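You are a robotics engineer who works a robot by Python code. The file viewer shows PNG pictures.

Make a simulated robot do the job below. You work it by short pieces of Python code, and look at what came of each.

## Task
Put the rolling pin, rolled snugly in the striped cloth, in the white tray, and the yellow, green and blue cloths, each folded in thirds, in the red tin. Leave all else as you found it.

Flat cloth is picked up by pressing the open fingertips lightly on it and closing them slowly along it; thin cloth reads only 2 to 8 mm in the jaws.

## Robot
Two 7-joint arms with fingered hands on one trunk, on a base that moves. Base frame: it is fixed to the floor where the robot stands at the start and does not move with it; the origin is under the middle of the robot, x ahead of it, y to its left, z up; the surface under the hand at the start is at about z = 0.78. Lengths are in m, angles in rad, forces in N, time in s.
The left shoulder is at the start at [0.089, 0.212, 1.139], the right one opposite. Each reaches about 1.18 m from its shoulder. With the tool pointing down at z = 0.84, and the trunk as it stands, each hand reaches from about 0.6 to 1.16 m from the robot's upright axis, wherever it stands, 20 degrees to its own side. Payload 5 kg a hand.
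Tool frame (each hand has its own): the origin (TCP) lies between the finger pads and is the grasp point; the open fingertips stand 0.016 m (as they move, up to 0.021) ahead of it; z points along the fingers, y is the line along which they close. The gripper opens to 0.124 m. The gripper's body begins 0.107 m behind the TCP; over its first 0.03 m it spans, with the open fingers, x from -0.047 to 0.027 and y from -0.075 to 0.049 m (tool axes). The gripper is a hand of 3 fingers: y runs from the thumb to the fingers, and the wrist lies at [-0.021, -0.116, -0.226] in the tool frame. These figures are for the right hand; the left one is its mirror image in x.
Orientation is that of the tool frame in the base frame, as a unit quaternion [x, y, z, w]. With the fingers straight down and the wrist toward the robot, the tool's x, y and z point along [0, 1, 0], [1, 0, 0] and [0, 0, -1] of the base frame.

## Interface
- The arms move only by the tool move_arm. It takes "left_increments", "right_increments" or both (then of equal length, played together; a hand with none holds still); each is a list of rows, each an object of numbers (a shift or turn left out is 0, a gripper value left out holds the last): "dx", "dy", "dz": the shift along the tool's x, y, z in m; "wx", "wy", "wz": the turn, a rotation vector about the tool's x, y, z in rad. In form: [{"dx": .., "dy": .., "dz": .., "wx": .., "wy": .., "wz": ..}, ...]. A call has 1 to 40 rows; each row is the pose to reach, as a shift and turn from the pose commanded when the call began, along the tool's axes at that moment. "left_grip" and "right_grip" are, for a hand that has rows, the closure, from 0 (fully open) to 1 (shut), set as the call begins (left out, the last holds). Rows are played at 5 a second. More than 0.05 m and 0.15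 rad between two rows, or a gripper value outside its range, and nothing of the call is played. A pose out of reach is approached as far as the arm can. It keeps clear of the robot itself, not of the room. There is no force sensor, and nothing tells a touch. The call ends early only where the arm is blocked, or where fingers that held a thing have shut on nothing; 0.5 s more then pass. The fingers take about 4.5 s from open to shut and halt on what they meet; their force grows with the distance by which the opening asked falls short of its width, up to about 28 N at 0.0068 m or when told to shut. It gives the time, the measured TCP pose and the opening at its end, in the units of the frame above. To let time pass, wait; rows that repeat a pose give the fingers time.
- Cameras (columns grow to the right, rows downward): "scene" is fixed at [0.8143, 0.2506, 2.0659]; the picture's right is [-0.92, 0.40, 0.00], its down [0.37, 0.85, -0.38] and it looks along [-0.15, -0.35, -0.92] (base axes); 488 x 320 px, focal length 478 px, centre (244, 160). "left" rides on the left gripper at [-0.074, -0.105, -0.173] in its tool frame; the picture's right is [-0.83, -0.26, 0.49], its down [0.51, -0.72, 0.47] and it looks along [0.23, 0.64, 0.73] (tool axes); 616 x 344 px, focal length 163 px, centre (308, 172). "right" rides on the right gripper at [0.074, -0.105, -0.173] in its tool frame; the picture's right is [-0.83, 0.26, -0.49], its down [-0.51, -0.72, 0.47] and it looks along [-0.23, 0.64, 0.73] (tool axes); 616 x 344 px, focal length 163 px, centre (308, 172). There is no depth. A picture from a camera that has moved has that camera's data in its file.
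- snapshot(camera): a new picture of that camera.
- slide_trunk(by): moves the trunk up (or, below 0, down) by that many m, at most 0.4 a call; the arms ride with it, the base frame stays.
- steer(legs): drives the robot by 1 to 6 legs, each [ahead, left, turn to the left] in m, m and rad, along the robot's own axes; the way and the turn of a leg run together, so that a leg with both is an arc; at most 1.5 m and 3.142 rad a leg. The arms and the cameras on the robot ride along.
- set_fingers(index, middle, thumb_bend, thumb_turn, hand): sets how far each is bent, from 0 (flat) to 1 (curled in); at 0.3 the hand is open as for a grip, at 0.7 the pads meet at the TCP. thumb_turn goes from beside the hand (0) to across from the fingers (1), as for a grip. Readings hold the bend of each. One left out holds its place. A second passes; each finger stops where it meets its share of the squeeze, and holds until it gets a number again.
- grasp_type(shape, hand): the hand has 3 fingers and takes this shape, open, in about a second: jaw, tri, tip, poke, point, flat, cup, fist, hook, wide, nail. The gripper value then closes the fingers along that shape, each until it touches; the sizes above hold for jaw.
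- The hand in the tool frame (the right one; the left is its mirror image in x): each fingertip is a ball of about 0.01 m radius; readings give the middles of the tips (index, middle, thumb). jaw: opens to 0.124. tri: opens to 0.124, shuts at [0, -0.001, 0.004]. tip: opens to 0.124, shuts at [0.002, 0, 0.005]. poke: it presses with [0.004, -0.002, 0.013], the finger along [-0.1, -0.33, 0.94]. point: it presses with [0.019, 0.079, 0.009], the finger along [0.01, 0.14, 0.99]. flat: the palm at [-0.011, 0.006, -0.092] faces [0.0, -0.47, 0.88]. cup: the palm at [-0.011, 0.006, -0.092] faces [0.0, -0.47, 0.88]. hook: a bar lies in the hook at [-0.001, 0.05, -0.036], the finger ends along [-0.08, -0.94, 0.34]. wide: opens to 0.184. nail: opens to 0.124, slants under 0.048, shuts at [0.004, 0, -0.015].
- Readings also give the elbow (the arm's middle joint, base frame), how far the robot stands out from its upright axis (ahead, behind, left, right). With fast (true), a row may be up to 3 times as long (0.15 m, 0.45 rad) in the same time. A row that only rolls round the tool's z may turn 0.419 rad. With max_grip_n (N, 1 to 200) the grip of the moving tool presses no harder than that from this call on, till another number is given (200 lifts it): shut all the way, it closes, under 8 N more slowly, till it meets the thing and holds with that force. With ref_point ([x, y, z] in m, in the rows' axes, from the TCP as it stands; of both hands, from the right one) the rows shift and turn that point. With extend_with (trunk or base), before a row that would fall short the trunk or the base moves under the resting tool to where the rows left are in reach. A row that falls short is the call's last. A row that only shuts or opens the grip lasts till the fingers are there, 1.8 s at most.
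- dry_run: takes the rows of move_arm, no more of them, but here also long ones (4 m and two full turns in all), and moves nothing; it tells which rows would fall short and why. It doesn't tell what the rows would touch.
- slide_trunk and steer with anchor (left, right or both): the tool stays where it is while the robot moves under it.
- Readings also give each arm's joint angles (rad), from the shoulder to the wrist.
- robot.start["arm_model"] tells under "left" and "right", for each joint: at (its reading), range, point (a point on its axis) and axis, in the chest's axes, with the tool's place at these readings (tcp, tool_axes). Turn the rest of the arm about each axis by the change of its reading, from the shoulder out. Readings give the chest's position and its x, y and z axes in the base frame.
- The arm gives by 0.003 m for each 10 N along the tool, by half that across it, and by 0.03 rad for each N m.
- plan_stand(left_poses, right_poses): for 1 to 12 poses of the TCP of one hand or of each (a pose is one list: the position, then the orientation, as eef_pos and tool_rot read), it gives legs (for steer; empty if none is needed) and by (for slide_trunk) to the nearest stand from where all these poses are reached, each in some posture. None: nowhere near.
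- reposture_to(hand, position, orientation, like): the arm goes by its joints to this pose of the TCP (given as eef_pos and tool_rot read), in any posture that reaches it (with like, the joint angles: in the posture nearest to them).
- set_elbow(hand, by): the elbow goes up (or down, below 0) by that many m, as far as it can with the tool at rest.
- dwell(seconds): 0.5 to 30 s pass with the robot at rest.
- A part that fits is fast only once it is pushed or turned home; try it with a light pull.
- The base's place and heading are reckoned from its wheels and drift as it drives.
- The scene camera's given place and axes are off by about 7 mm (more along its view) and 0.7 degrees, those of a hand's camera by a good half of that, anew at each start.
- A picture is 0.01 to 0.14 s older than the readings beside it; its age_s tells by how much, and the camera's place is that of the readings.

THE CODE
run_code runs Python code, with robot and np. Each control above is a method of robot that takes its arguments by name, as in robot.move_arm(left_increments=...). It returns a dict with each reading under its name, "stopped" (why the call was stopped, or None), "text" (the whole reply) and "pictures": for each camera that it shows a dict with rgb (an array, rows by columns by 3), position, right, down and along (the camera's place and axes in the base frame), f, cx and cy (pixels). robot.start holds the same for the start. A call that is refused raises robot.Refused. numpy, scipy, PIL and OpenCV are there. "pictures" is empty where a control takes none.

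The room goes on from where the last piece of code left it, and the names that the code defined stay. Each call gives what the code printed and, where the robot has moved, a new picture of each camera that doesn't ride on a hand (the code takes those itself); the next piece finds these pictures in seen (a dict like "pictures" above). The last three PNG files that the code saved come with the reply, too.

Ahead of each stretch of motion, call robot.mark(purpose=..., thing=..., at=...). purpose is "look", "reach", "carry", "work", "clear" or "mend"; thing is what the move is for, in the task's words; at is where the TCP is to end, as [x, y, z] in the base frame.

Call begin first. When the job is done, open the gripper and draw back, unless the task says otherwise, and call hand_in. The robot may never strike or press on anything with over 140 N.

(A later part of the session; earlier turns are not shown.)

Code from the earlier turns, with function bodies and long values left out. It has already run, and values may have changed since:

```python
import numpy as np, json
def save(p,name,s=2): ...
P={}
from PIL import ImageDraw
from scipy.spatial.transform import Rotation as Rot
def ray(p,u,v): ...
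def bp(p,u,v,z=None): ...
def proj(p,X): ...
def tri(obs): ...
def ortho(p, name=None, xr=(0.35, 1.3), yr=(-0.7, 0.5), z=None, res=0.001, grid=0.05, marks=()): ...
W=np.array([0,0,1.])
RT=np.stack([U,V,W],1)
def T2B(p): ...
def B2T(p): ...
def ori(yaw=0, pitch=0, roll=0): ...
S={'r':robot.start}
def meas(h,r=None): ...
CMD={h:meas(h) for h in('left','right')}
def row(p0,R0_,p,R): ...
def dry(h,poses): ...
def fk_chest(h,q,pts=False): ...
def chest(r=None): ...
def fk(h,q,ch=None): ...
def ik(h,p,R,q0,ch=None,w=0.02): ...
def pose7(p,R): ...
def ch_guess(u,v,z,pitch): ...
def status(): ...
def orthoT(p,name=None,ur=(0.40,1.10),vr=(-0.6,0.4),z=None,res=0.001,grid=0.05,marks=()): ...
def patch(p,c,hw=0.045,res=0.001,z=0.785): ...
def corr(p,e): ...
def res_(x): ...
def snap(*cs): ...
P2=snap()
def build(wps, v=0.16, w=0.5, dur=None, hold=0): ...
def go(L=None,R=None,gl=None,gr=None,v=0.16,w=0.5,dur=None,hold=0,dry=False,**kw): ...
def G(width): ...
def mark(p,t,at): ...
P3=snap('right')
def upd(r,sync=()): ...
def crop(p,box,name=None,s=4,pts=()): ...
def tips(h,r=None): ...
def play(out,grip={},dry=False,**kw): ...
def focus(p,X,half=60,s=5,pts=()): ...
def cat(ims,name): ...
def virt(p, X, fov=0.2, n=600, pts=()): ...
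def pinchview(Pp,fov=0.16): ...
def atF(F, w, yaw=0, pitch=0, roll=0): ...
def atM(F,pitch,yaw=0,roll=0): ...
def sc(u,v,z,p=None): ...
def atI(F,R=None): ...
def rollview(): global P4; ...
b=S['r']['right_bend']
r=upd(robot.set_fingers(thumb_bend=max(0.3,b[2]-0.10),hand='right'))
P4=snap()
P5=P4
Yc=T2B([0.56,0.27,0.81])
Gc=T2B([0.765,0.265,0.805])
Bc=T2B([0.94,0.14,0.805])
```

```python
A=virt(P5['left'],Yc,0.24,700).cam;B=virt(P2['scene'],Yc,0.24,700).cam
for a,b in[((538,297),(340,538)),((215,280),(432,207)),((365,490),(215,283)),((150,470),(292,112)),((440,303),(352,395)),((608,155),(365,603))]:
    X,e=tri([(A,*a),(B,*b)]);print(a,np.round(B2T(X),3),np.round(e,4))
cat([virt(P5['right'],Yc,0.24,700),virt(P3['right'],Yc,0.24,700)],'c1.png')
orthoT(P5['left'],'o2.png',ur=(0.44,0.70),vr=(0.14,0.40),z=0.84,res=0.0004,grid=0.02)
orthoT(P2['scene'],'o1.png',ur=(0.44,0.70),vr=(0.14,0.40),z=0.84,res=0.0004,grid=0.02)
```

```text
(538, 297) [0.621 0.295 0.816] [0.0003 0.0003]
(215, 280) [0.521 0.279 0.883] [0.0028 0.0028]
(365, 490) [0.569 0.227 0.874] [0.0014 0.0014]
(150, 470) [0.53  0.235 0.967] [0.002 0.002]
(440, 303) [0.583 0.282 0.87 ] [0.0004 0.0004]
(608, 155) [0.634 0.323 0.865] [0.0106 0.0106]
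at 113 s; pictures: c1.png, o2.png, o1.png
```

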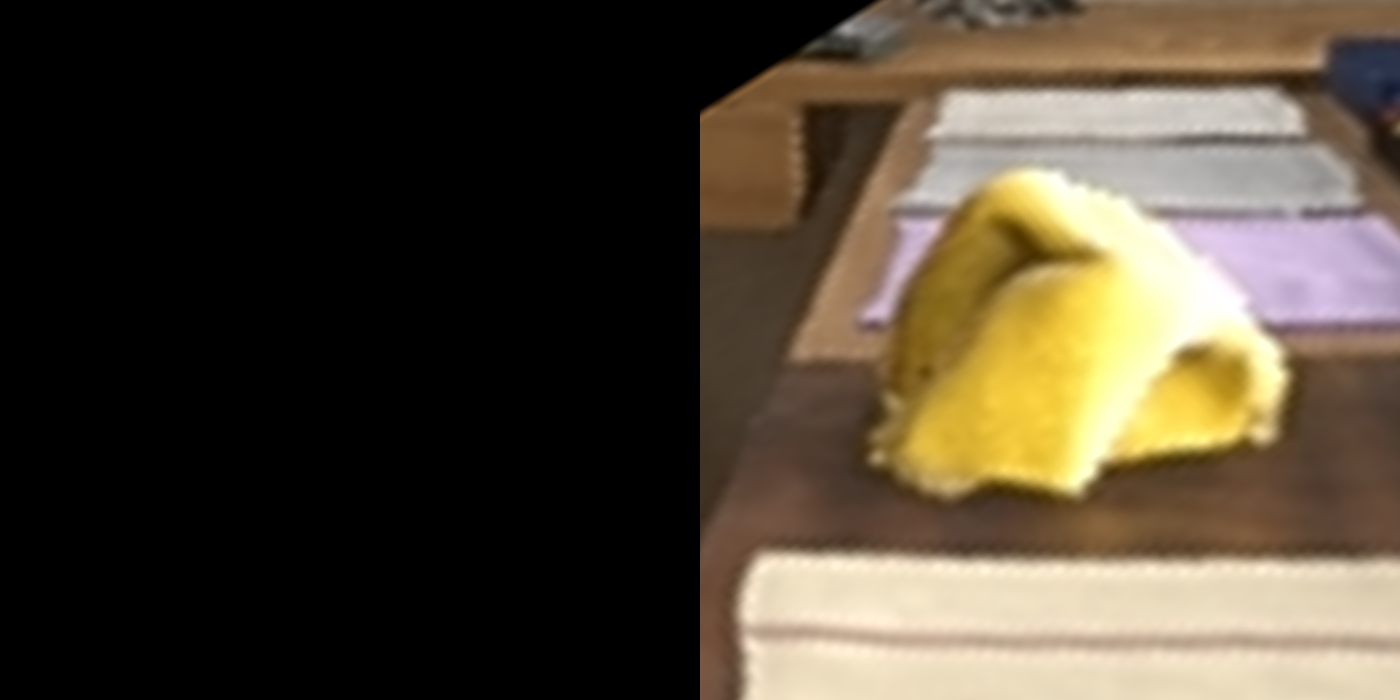

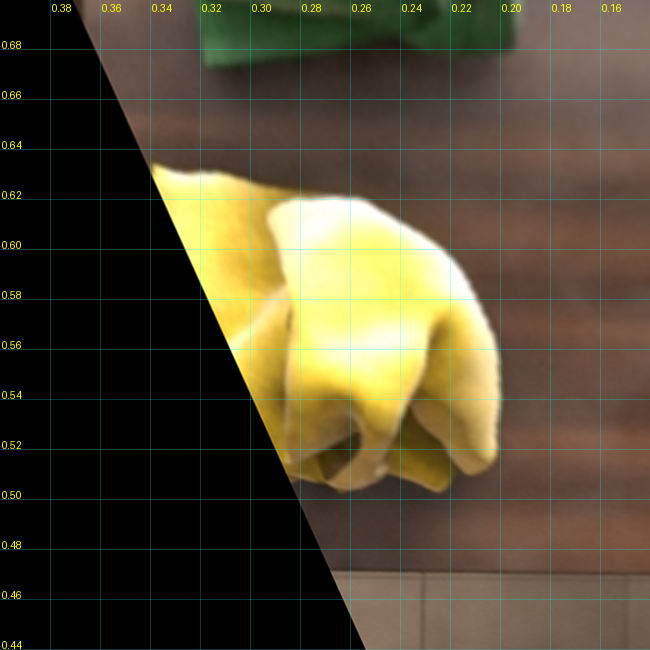

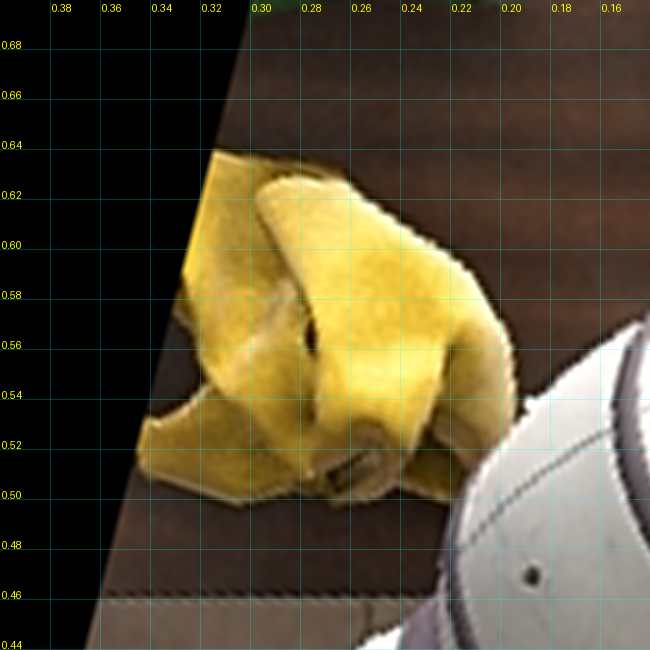

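```python
mark('reach','yellow cloth',[0.555,0.255,0.845])
Lp=[([0.575,0.25,0.925],ori(-15,0)),([0.555,0.255,0.885],ori(-8,0)),([0.555,0.255,0.843],ori(-8,0))]
Rp=[([0.68,-0.22,0.96],ori(35,5)),([0.66,-0.21,0.965],ori(40,7)),([0.65,-0.20,0.97],ori(45,8))]
t=go(L=Lp,R=Rp,dry=True)
go(L=Lp,R=Rp,gl=G(0.075),gr=G(0.06),v=[0.11,0.1,0.07],hold=1);status()
P4=snap();cat([virt(P4['left'],Yc+0.03*W,0.2,700),virt(P4['right'],Yc+0.03*W,0.24,700)],'c1.png')
```

```text
10 rows: every row is in reach
left T [0.5558 0.2561 0.8427] err(T) [ 0.8  1.1 -0.3] rot err [0.004 0.005 0.002] w 0.0728 q [0.586, 0.981, -0.171, 2.136, 0.766, -1.258, 0.449] elbow [0.069 0.504 0.969]
right T [ 0.6501 -0.2004  0.9695] err(T) [ 0.1 -0.4 -0.5] rot err [ 0.002  0.003 -0.001] w 0.0587 q [1.401, 0.801, -0.864, 1.974, 1.108, -1.14, 0.166] elbow [ 0.29 -0.64  1.04]
t 116.2
at 116 s; pictures: scene, c1.png
```

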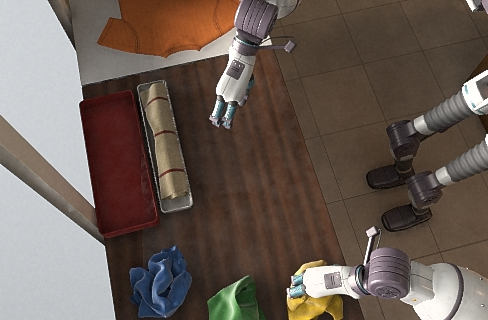

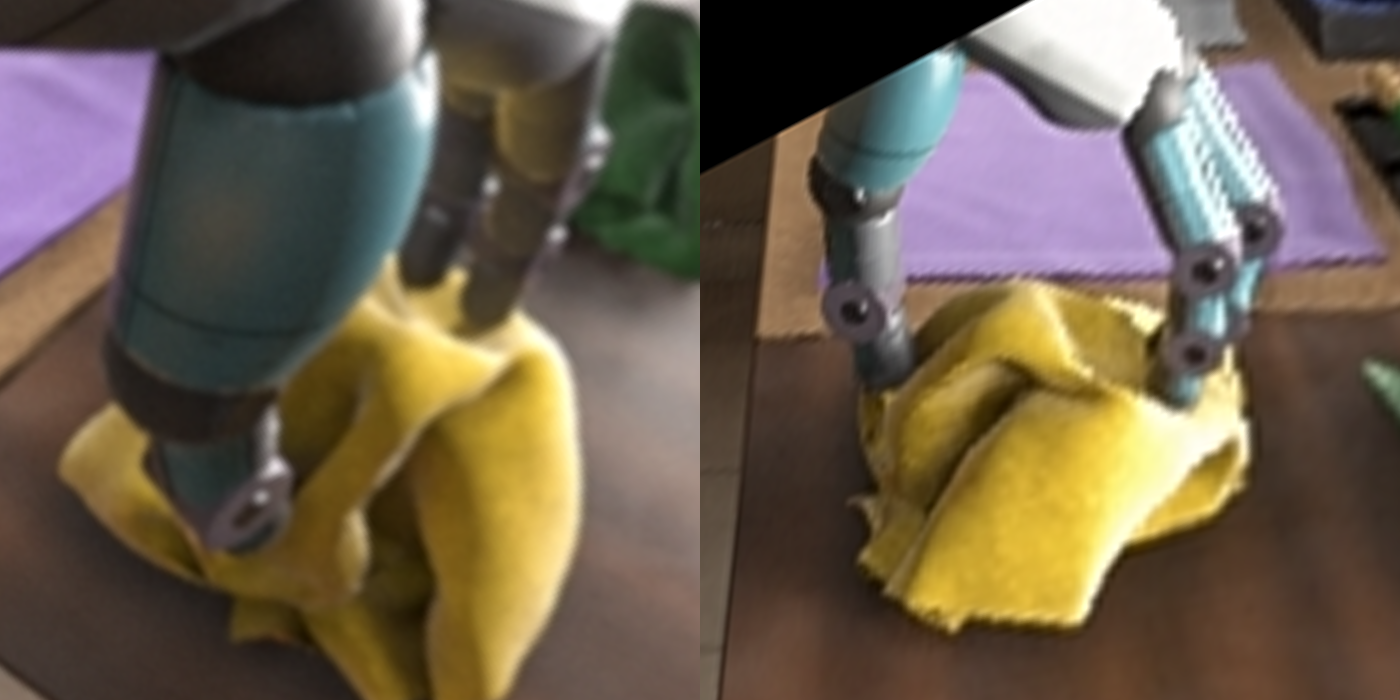

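```python
go(L=[([0.552,0.255,0.835],ori(-8,0))],gl=1,dur=[1.0],hold=9,max_grip_n=25);status();print(S['r']['left_fingertips'])
P4=snap();cat([virt(P4['left'],Yc+0.03*W,0.2,700),virt(P4['right'],Yc+0.03*W,0.24,700)],'c1.png')
```

```text
left T [0.5525 0.2562 0.8348] err(T) [ 0.5  1.2 -0.2] rot err [0.004 0.005 0.002] w 0.0 q [0.567, 0.981, -0.169, 2.138, 0.756, -1.244, 0.45] elbow [0.063 0.504 0.967]
right T [ 0.6502 -0.2005  0.9694] err(T) [ 0.2 -0.5 -0.6] rot err [ 0.002  0.003 -0.001] w 0.0587 q [1.401, 0.801, -0.864, 1.974, 1.108, -1.14, 0.166] elbow [ 0.29 -0.64  1.04]
t 119.5
[[-0.0098, 0.0042, 0.0045], [0.0152, 0.0043, 0.0064], [0.0003, -0.0161, 0.0053]]
at 120 s; pictures: scene, c1.png
```

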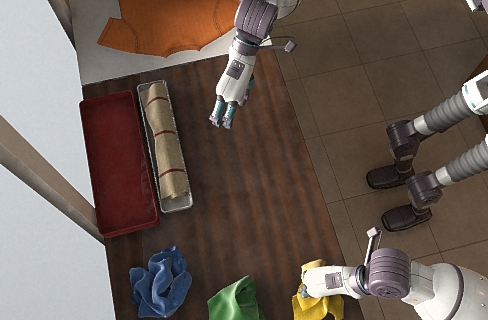

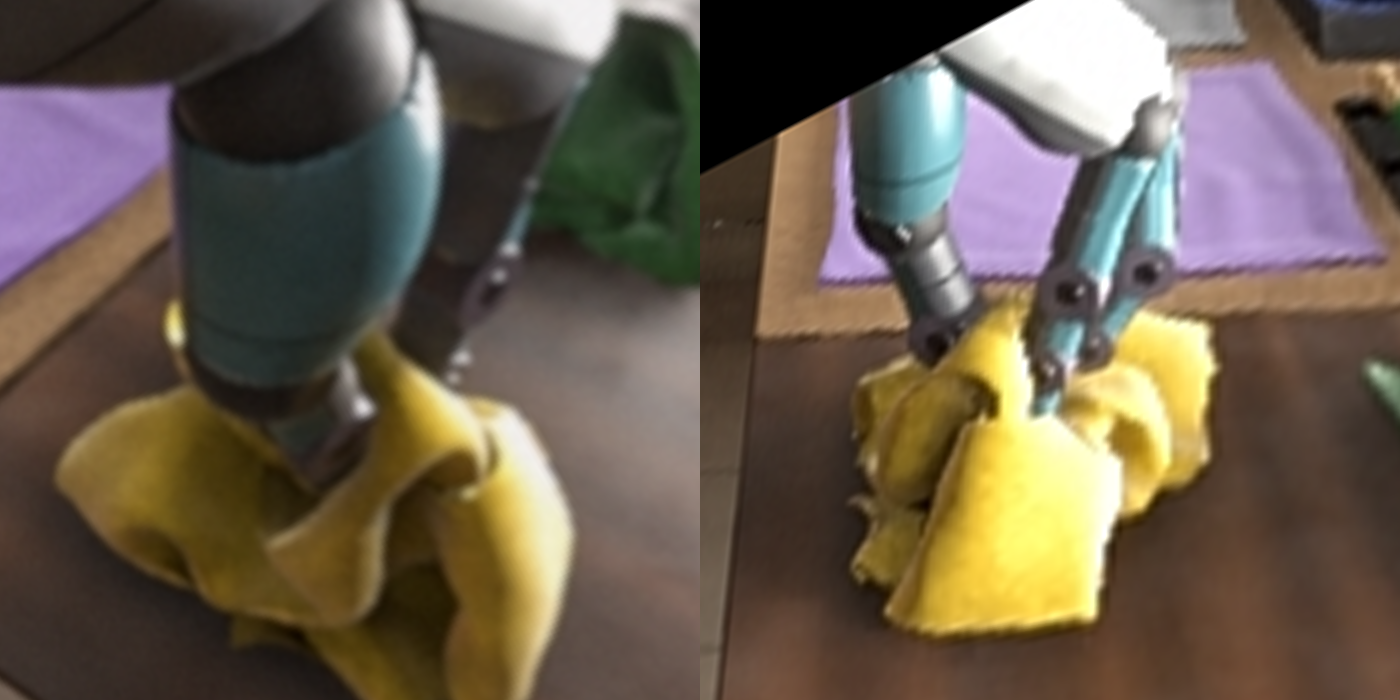

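```python
mark('carry','yellow cloth',[0.64,0.06,1.16])
Lp=[([0.56,0.245,0.95],ori(-8,3)),([0.60,0.16,1.09],ori(-10,12)),([0.64,0.06,1.16],ori(-10,20))]
t=go(L=Lp,dry=True)
go(L=Lp,v=0.16,hold=2);status()
P4=snap();C=T2B([0.64,0.06,1.03]);cat([virt(P4['right'],C,0.42,700),virt(P4['left'],C,0.36,700)],'c1.png');save(P4['right'],'right.png')
```

```text
13 rows: every row is in reach
left T [0.6407 0.0612 1.1595] err(T) [ 0.7  1.2 -0.5] rot err [ 0.001  0.    -0.002] w 0.0 q [1.37, 0.674, -0.454, 2.232, 0.656, -1.67, 0.656] elbow [0.322 0.394 1.018]
right T [ 0.6501 -0.2001  0.9696] err(T) [ 0.1 -0.1 -0.4] rot err [ 0.002  0.003 -0.001] w 0.0587 q [1.401, 0.801, -0.864, 1.974, 1.108, -1.14, 0.166] elbow [ 0.29  -0.639  1.04 ]
t 123.1
at 124 s; pictures: scene, c1.png, right.png
```

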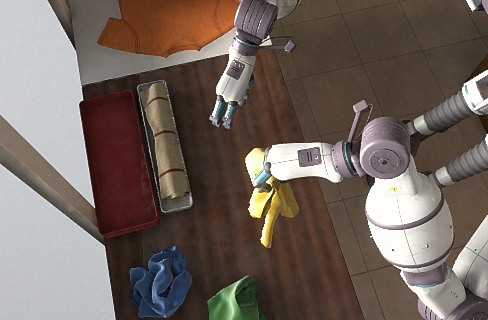

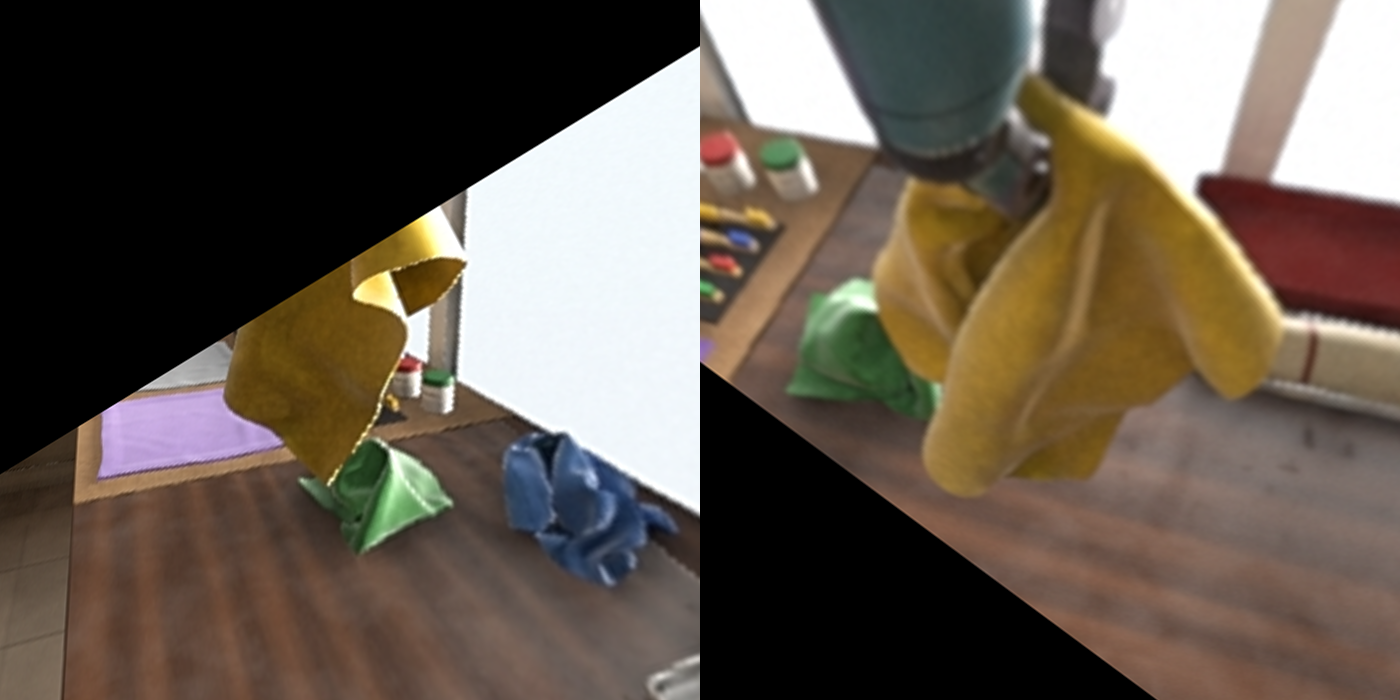

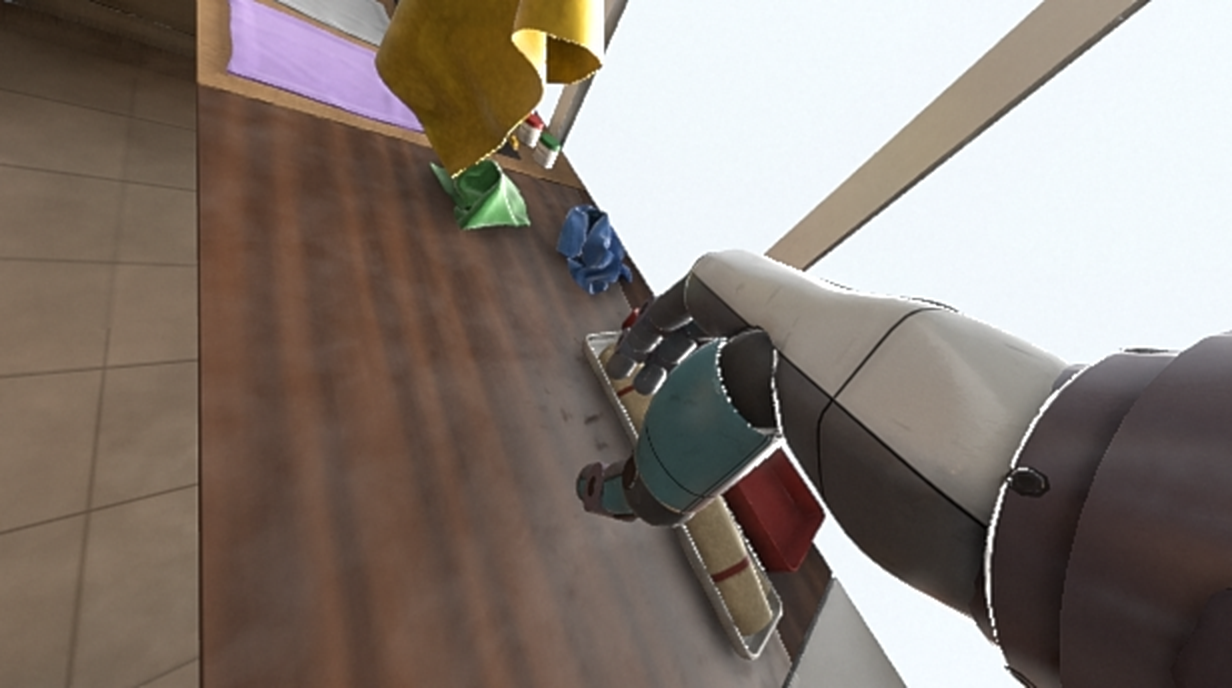

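```python
A=virt(P4['right'],C,0.42,700).cam;B=virt(P4['left'],C,0.36,700).cam
X,e=tri([(A,330,485),(B,397,478)]);print(np.round(B2T(X),4),e)
def epi(A,a,B,I,col=(255,0,0),ts=(0.1,0.6)):
    o,d=ray(A,*a);uv,w=proj(B,np.array([o+d*t for t in np.linspace(*ts,60)]));D=ImageDraw.Draw(I)
    uv=uv[w>0.02];D.line([tuple(x) for x in uv],fill=col,width=1)
IA=virt(P4['right'],C,0.42,700);IB=virt(P4['left'],C,0.36,700);IS=virt(P4['scene'],C,0.3,700)
for a,col in[((330,485),(255,0,0)),((385,400),(0,255,0)),((406,335),(0,0,255)),((280,435),(255,0,255)),((227,400),(0,255,255)),((408,316),(255,255,255))]:
    epi(A,a,B,IB,col);epi(A,a,IS.cam,IS,col);ImageDraw.Draw(IA).ellipse([a[0]-3,a[1]-3,a[0]+3,a[1]+3],outline=col)
cat([IA,IB],'c1.png');cat([IS],'c2.png')
```

```text
[0.6087 0.0234 0.9637] [0.003544258500102552, 0.003544258500102476]
at 124 s; pictures: c1.png, c2.png
```

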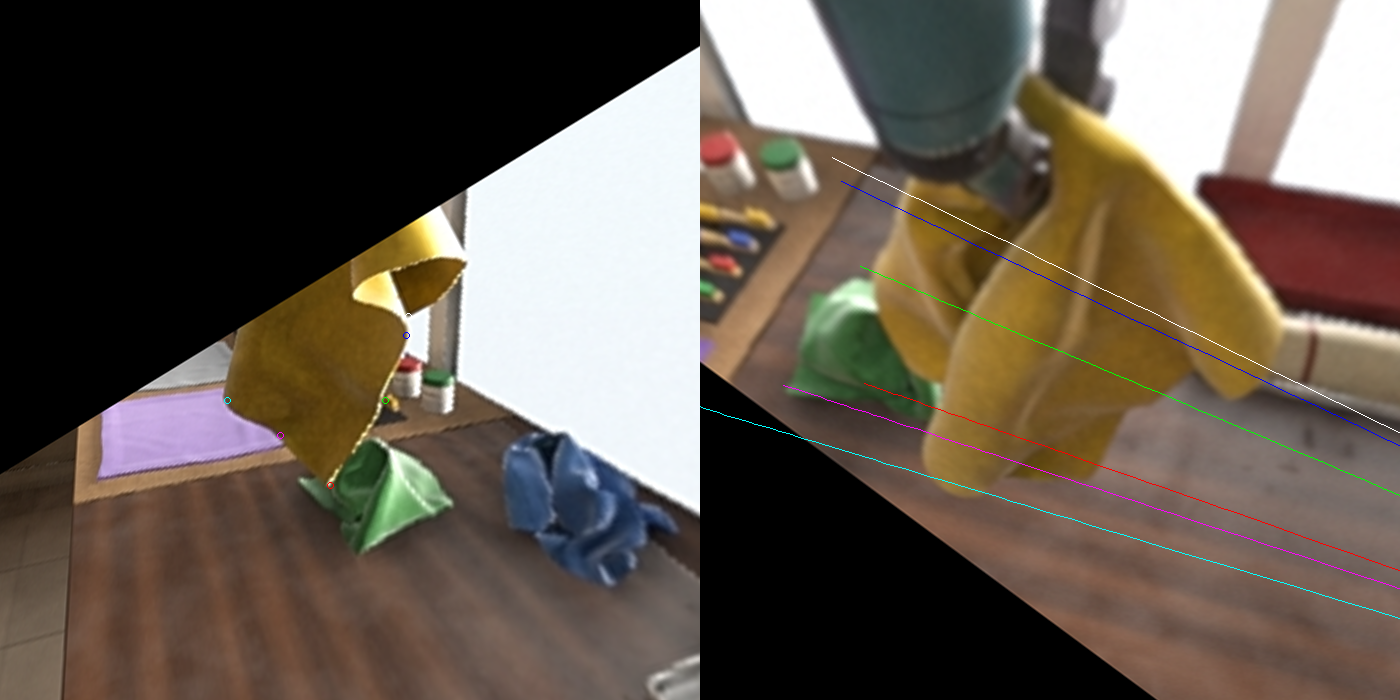

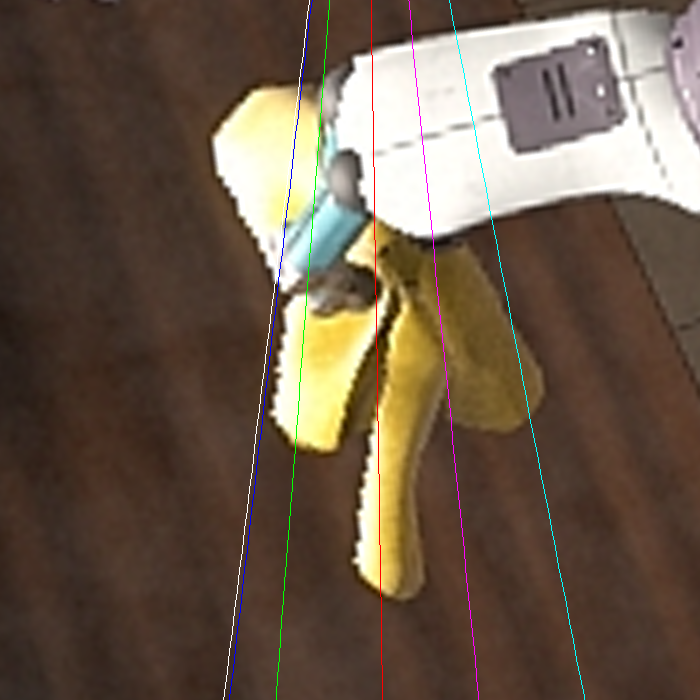

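```python
for a,b in[((385,400),(425,402)),((280,435),(322,474)),((227,400),(255,494))]:
    X,e=tri([(A,*a),(B,*b)]);print(np.round(B2T(X),4),np.round(e,4))
def side(h,az,el,tw=0):
    # fingers point to azimuth az (deg from +u toward +v), raised by el; index side up; tw twists about tool z
    a,e=np.radians([az,el]);z=np.array([np.cos(a)*np.cos(e),np.sin(a)*np.cos(e),np.sin(e)])
    up=np.array([0,0,1.])-z*z[2];up/=np.linalg.norm(up);x=up if h=='right' else -up
    return RT@np.stack([x,np.cross(z,x),z],1)@Rot.from_euler('z',tw,degrees=True).as_matrix()
def ikpath(h,poses,q=None,n=6,verbose=True):
    q=np.array(S['r'][h+'_joint angles']) if q is None else q;p0,Ra=CMD[h]
    for p,R in poses:
        p=T2B(p);rv=Rot.from_matrix(Ra.T@R).as_rotvec()
        for t in np.linspace(0,1,n+1)[1:]:
            q,e,er=ik(h,p0+(p-p0)*t,Ra@Rot.from_rotvec(rv*t).as_matrix(),q)
        PP=fk(h,q)[2];p0,Ra=p,R
        if verbose: print(h,np.round(q,2),round(e,3),round(er,2),'elb',np.round(B2T(PP[3]),2),'wr',np.round(B2T(PP[5]),2))
    return q
for az,el in[(20,0),(40,0),(40,20),(60,20),(75,30)]:
    print(az,el);ikpath('right',[([0.61,0.0,1.0],side('right',az,el))])
    go(R=[([0.61,-0.04,1.0],side('right',az,el))],dry=True)
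```

```text
[0.6362 0.0159 1.0114] [0.0057 0.0057]
[0.5932 0.0632 0.9804] [0.0025 0.0025]
[0.5683 0.0906 0.997 ] [0.0023 0.0023]
20 0
right [ 0.39 -0.35 -0.58  2.   -1.42 -0.82  2.41] 0.0 0.0 elb [-0.01 -0.13  0.79] wr [0.36 0.03 0.98]
23 rows: every row is in reach
40 0
right [ 0.34 -0.35 -0.41  2.12 -0.65 -0.52  1.75] 0.0 0.0 elb [-0.03 -0.13  0.79] wr [ 0.36 -0.06  0.98]
21 rows: every row is in reach
40 20
right [ 0.32 -0.35 -0.37  1.96  1.46  0.16 -0.13] 0.0 0.0 elb [-0.04 -0.14  0.79] wr [ 0.38 -0.04  0.9 ]
23 rows: every row is in reach
60 20
right [ 0.41 -0.18 -0.32  1.99  0.69 -0.19  0.94] 0.0 0.0 elb [-0.   -0.22  0.76] wr [ 0.41 -0.12  0.9 ]
22 rows: every row is in reach
75 30
right [ 0.76  0.37 -0.78  1.87  1.33  0.31  0.97] 0.0 0.0 elb [ 0.15 -0.47  0.8 ] wr [ 0.45 -0.15  0.87]
22 rows: every row is in reach
at 125 s; pictures: scene
```

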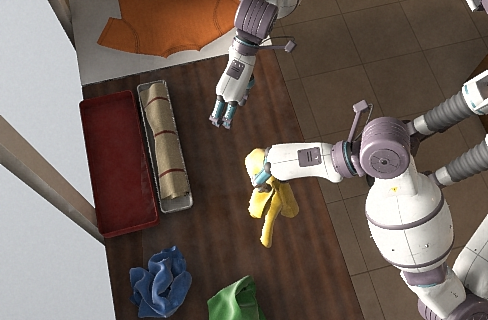

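```python
for az,el in[(80,0),(90,0),(90,15),(105,0),(105,15),(120,0),(120,15)]:
    print(az,el);ikpath('right',[([0.62,-0.04,1.02],side('right',az,el)),([0.62,-0.15,1.2],ori(10,15))])
```

```text
80 0
right [ 0.68  0.26 -0.36  2.08  0.77 -0.61  1.24] 0.0 0.0 elb [ 0.12 -0.43  0.79] wr [ 0.47 -0.24  1.  ]
right [ 1.66  0.52 -0.73  2.17  0.71 -1.84  0.87] 0.0 0.0 elb [ 0.4  -0.53  1.1 ] wr [ 0.46 -0.2   1.39]
90 0
right [ 0.81  0.43 -0.48  1.99  1.14 -0.53  1.09] 0.0 0.0 elb [ 0.17 -0.5   0.83] wr [ 0.5  -0.27  1.  ]
right [ 1.74  0.58 -0.82  2.17  0.77 -1.78  0.94] 0.0 0.0 elb [ 0.4  -0.56  1.13] wr [ 0.46 -0.2   1.39]
90 15
right [ 0.77  0.42 -0.52  1.92  1.63 -0.3   0.71] 0.0 0.0 elb [ 0.15 -0.49  0.82] wr [ 0.5  -0.25  0.94]
right [ 1.72  0.57 -0.8   2.17  0.76 -1.79  0.93] 0.0 0.0 elb [ 0.4  -0.55  1.12] wr [ 0.46 -0.2   1.39]
105 0
right [ 0.96  0.51 -0.57  1.84  1.73 -0.63  0.65] 0.0 0.0 elb [ 0.22 -0.53  0.87] wr [ 0.57 -0.29  1.  ]
right [ 1.81  0.63 -0.92  2.17  0.82 -1.71  1.01] 0.0 0.0 elb [ 0.39 -0.58  1.16] wr [ 0.46 -0.2   1.39]
105 15
right [ 0.84  0.38 -0.47  1.77  1.99 -0.62  0.44] 0.0 0.0 elb [ 0.19 -0.48  0.83] wr [ 0.56 -0.28  0.94]
right [ 1.81  0.63 -0.91  2.17  0.82 -1.72  1.  ] 0.0 0.0 elb [ 0.39 -0.57  1.16] wr [ 0.46 -0.2   1.39]
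120 0
right [ 1.06  0.45 -0.57  1.65  2.   -0.92  0.42] 0.0 0.0 elb [ 0.26 -0.51  0.88] wr [ 0.63 -0.29  1.  ]
right [ 1.84  0.65 -0.95  2.17  0.84 -1.69  1.03] 0.0 0.0 elb [ 0.39 -0.58  1.17] wr [ 0.46 -0.2   1.39]
120 15
right [ 0.96  0.36 -0.5   1.6   2.17 -0.91  0.36] 0.0 0.0 elb [ 0.24 -0.47  0.85] wr [ 0.63 -0.28  0.94]
right [ 1.85  0.66 -0.96  2.17  0.84 -1.68  1.03] 0.0 0.0 elb [ 0.39 -0.58  1.18] wr [ 0.46 -0.2   1.39]
at 125 s; pictures: none, as the robot has not moved
```

```python
mark('reach','yellow cloth',[0.63,-0.018,1.02])
Lp=[([0.675,0.0,1.20],ori(-38,20))];Rp=[([0.652,-0.105,0.995],side('right',105,15))]
t=go(L=Lp,R=Rp,dry=True,w=0.6)
if 'every row' in t:
    go(L=Lp,R=Rp,w=0.6,hold=1);status()
    P4=snap();C=T2B([0.63,-0.02,1.04]);IA=virt(P4['right'],C,0.28,700);IB=virt(P4['left'],C,0.28,700);cat([IA,IB],'c1.png');A,B=IA.cam,IB.cam
    IS=virt(P4['scene'],C,0.3,700);cat([IS],'c2.png')
```

```text
17 rows: every row is in reach
left T [6.7620e-01 7.0000e-04 1.1994e+00] err(T) [ 1.2  0.7 -0.6] rot err [ 0.001  0.    -0.001] w 0.0 q [1.471, 0.593, -0.435, 2.0, 1.035, -1.478, 0.232] elbow [0.36  0.363 1.041]
right T [ 0.6524 -0.1061  0.995 ] err(T) [ 0.4 -1.1  0. ] rot err [-0.001 -0.001  0.002] w 0.0587 q [0.864, 0.442, -0.435, 1.649, 2.176, -0.723, 0.29] elbow [ 0.191 -0.506  0.841]
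t 128.7
at 129 s; pictures: scene, c1.png, c2.png
```

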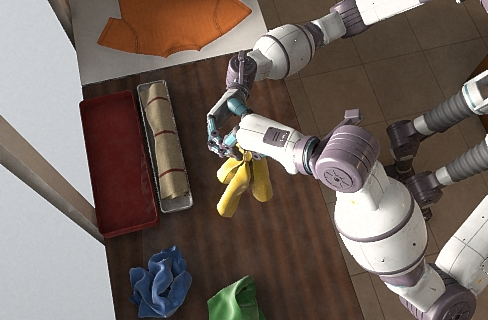

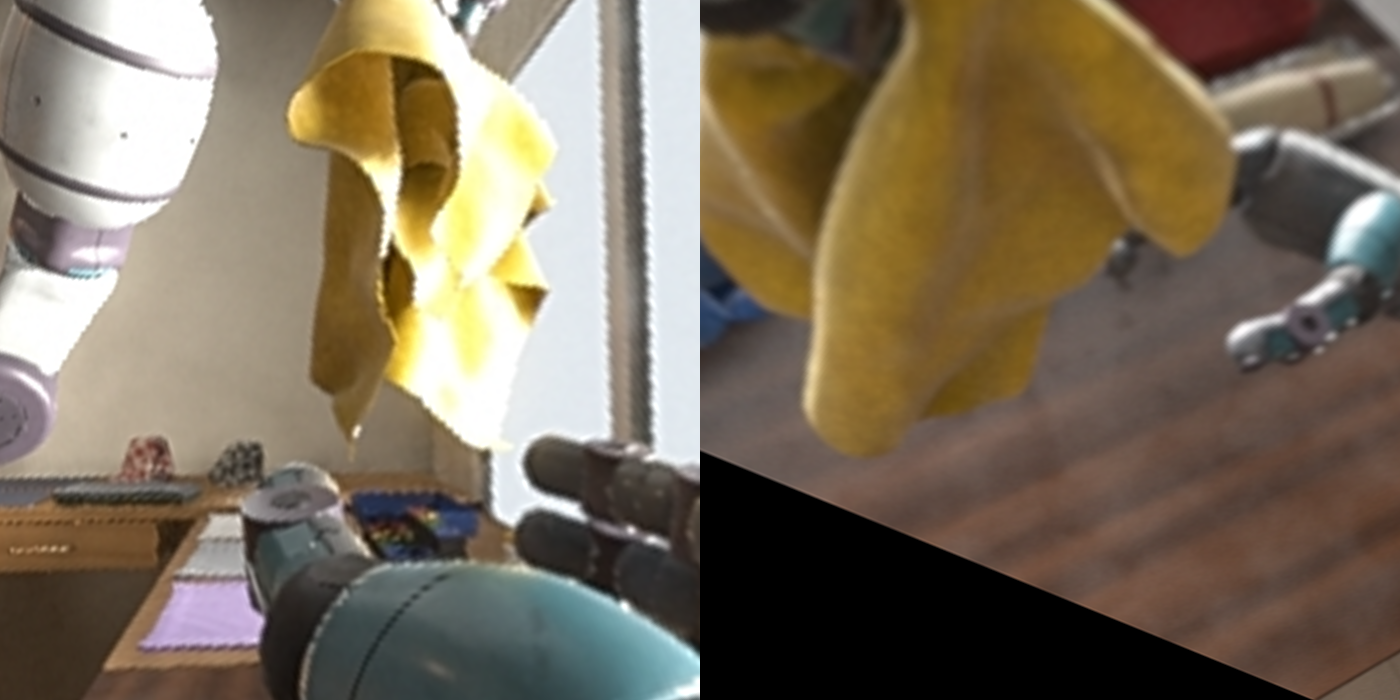

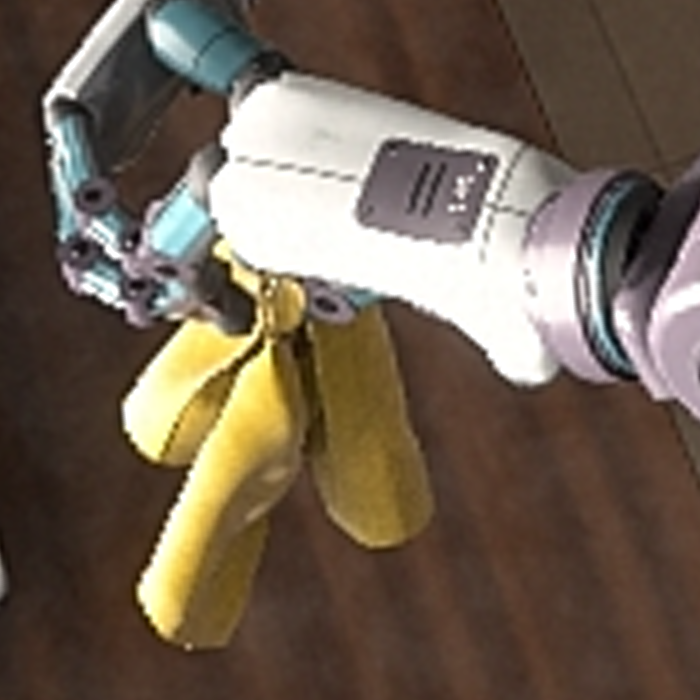

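```python
X,e=tri([(A,353,460),(B,328,394)]);print(np.round(B2T(X),4),e)
X2,e=tri([(A,392,335),(B,350,305)]);print(np.round(B2T(X2),4),e)
tgt=B2T(X)+np.array([0.001,0.0,0.026]);RS=side('right',108,15)
go(R=[(tgt-RT.T@RS[:,2]*0.045,RS),(tgt,RS)],gr=G(0.05),v=0.08,hold=1);status()
P4=snap();C=T2B(tgt);IA=virt(P4['right'],C,0.16,700);IB=virt(P4['left'],C,0.16,700);cat([IA,IB],'c1.png');A,B=IA.cam,IB.cam
```

```text
[ 0.6329 -0.0107  0.9959] [0.0007467097696491249, 0.000746709769648802]
[ 0.6457 -0.0279  1.0454] [4.845068845223999e-05, 4.845068845209554e-05]
left T [6.7620e-01 8.0000e-04 1.1994e+00] err(T) [ 1.2  0.8 -0.6] rot err [ 0.003  0.001 -0.003] w 0.0 q [1.468, 0.593, -0.435, 2.0, 1.033, -1.477, 0.232] elbow [0.36  0.363 1.041]
right T [ 0.6337 -0.0114  1.0219] err(T) [-0.2 -0.7 -0. ] rot err [-0.001  0.002  0.001] w 0.0502 q [0.929, 0.379, -0.565, 1.695, 2.082, -0.616, 0.379] elbow [ 0.22  -0.473  0.843]
t 130.9
at 131 s; pictures: scene, c1.png
```

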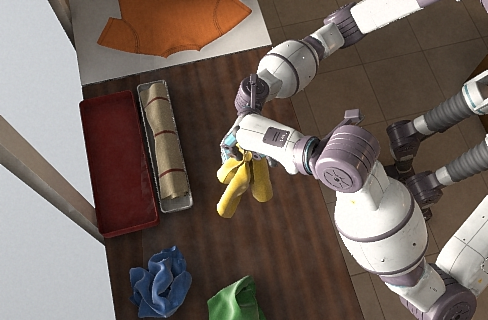

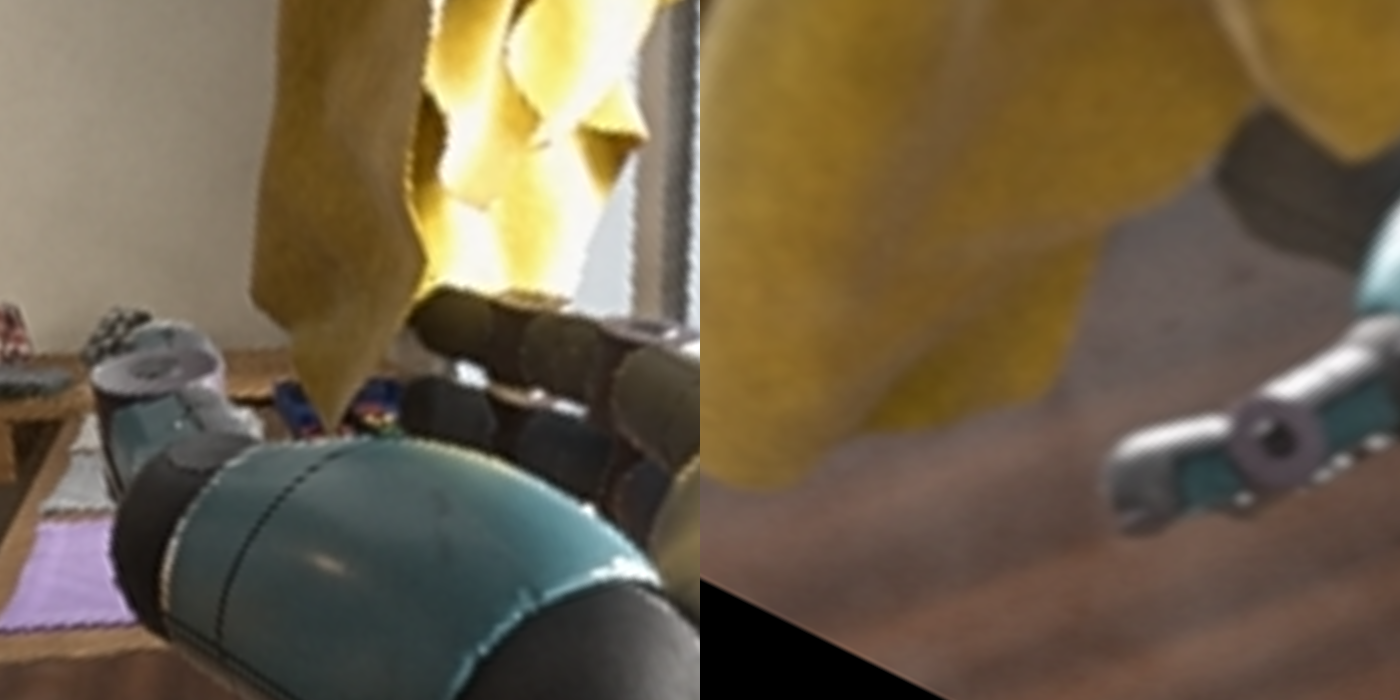

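```python
go(R=[(tgt+RT.T@RS[:,2]*0.004,RS)],gr=1,dur=[0.4],hold=8,max_grip_n=25);status();print(S['r']['right_fingertips'])
P4=snap();C=T2B(tgt);IA=virt(P4['right'],C,0.16,700);IB=virt(P4['left'],C,0.16,700);cat([IA,IB],'c1.png');A,B=IA.cam,IB.cam
```

```text
left T [6.7630e-01 7.0000e-04 1.1993e+00] err(T) [ 1.3  0.7 -0.7] rot err [ 0.003  0.001 -0.003] w 0.0 q [1.468, 0.593, -0.435, 2.0, 1.033, -1.477, 0.232] elbow [0.36  0.363 1.041]
right T [ 0.6329 -0.0078  1.0229] err(T) [ 0.1 -0.8 -0. ] rot err [-0.001  0.002  0.001] w 0.0 q [0.93, 0.375, -0.571, 1.698, 2.077, -0.609, 0.384] elbow [ 0.221 -0.472  0.843]
t 133.7
[[0.0103, 0.0036, 0.0057], [-0.0164, -0.0001, 0.0045], [-0.0011, -0.0113, 0.005]]
at 134 s; pictures: scene, c1.png
```

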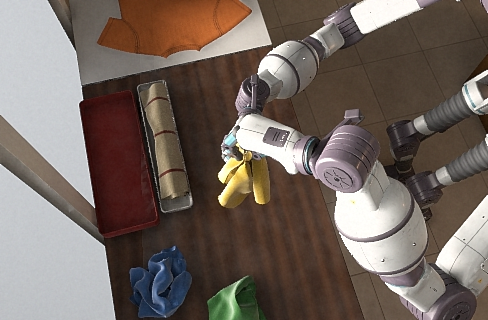

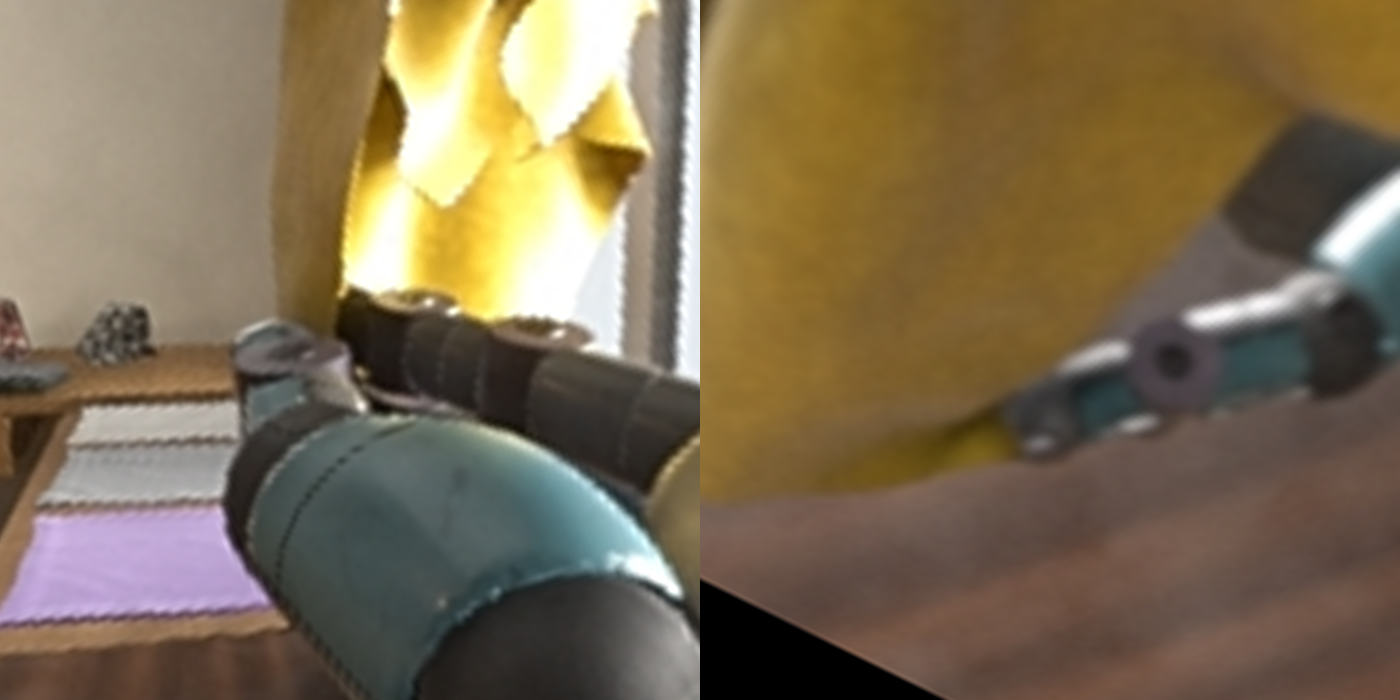

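```python
mark('work','yellow cloth',[0.64,-0.09,1.22])
Rm=side('right',100,-35)
Rp=[([0.635,-0.075,1.09],Rm),([0.64,-0.10,1.21],ori(5,12))]
Lp=[([0.67,0.04,1.185],ori(-38,20)),([0.655,0.06,1.15],ori(-38,22))]
t=go(L=Lp,R=Rp,dry=True,w=0.65)
if 'every row' in t:
    go(L=Lp,R=Rp,w=0.65);status()
    go(L=[None,([0.645,0.13,1.13],ori(-45,30))],gl=G(0.055),dur=[0.8,1.0],hold=3);status()
    P4=snap();C=T2B([0.64,-0.09,1.03]);IA=virt(P4['right'],C,0.4,700);IB=virt(P4['left'],C,0.5,700);cat([IA,IB],'c1.png');A,B=IA.cam,IB.cam
    IS=virt(P4['scene'],C,0.4,700);cat([IS],'c2.png')
```

```text
16 rows: every row is in reach
left T [0.6555 0.0616 1.1496] err(T) [ 0.5  1.6 -0.4] rot err [ 0.005 -0.001  0.002] w 0.0 q [1.278, 0.717, -0.321, 2.073, 1.096, -1.367, 0.145] elbow [0.292 0.414 1.005]
right T [ 0.6399 -0.1009  1.2096] err(T) [-0.1 -0.9 -0.4] rot err [-0.002  0.003 -0.002] w 0.0 q [2.066, 0.574, -1.201, 2.042, 0.918, -1.663, 1.216] elbow [ 0.416 -0.548  1.257]
t 138.1
left T [0.6461 0.1308 1.1297] err(T) [ 1.1  0.8 -0.3] rot err [ 0.003 -0.003  0.001] w 0.0542 q [1.052, 0.81, -0.113, 2.04, 1.349, -1.169, -0.161] elbow [0.215 0.453 0.977]
right T [ 0.6399 -0.101   1.2095] err(T) [-0.1 -1.  -0.5] rot err [-0.     0.001 -0.003] w 0.0 q [2.066, 0.574, -1.201, 2.042, 0.92, -1.665, 1.215] elbow [ 0.416 -0.548  1.257]
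t 141.6
at 142 s; pictures: scene, c1.png, c2.png
```

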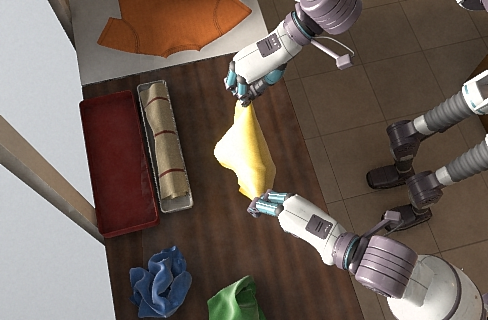

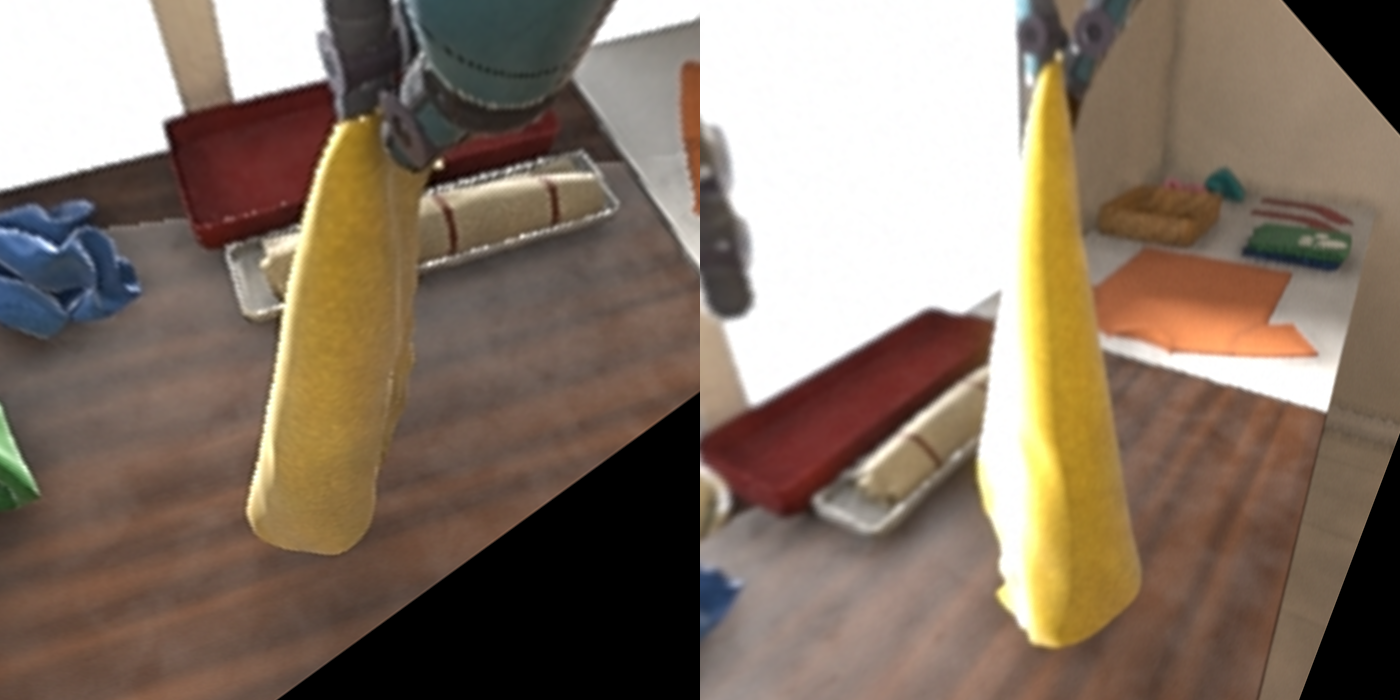

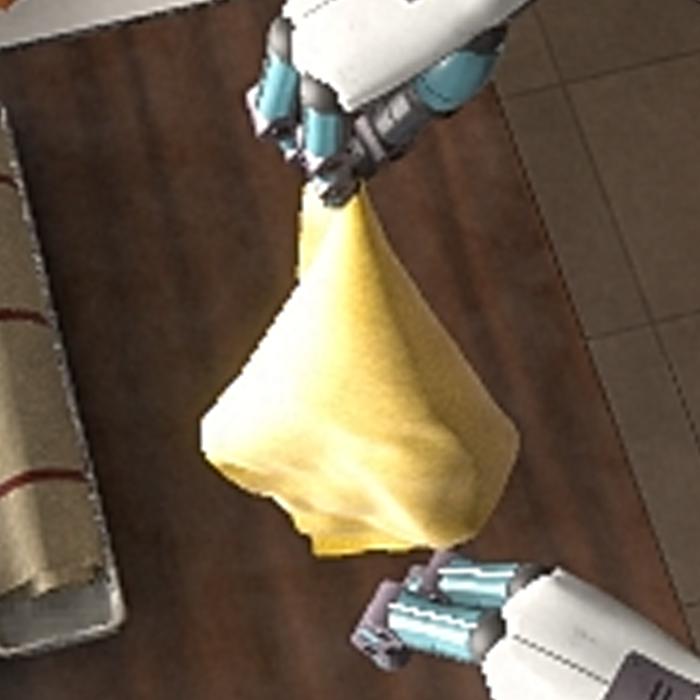

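```python
P4=snap();C=T2B([0.64,-0.09,1.02]);IA=virt(P4['right'],C,0.32,700);IB=virt(P4['left'],C,0.46,700);cat([IA,IB],'c1.png');A,B=IA.cam,IB.cam
IS=virt(P4['scene'],C,0.32,700);cat([IS],'c2.png')
C2=meas('right')[0];cat([virt(P4['right'],C2,0.12,600),virt(P4['left'],C2,0.14,600)],'c3.png')
print([B2T(P4[c]['position']) for c in P4])
```

```text
[array([0.76721667, 0.3708592 , 2.06625029]), array([0.47118879, 0.20624052, 1.22616657]), array([ 0.49540237, -0.04248255,  1.35867796])]
at 145 s; pictures: c1.png, c2.png, c3.png
```

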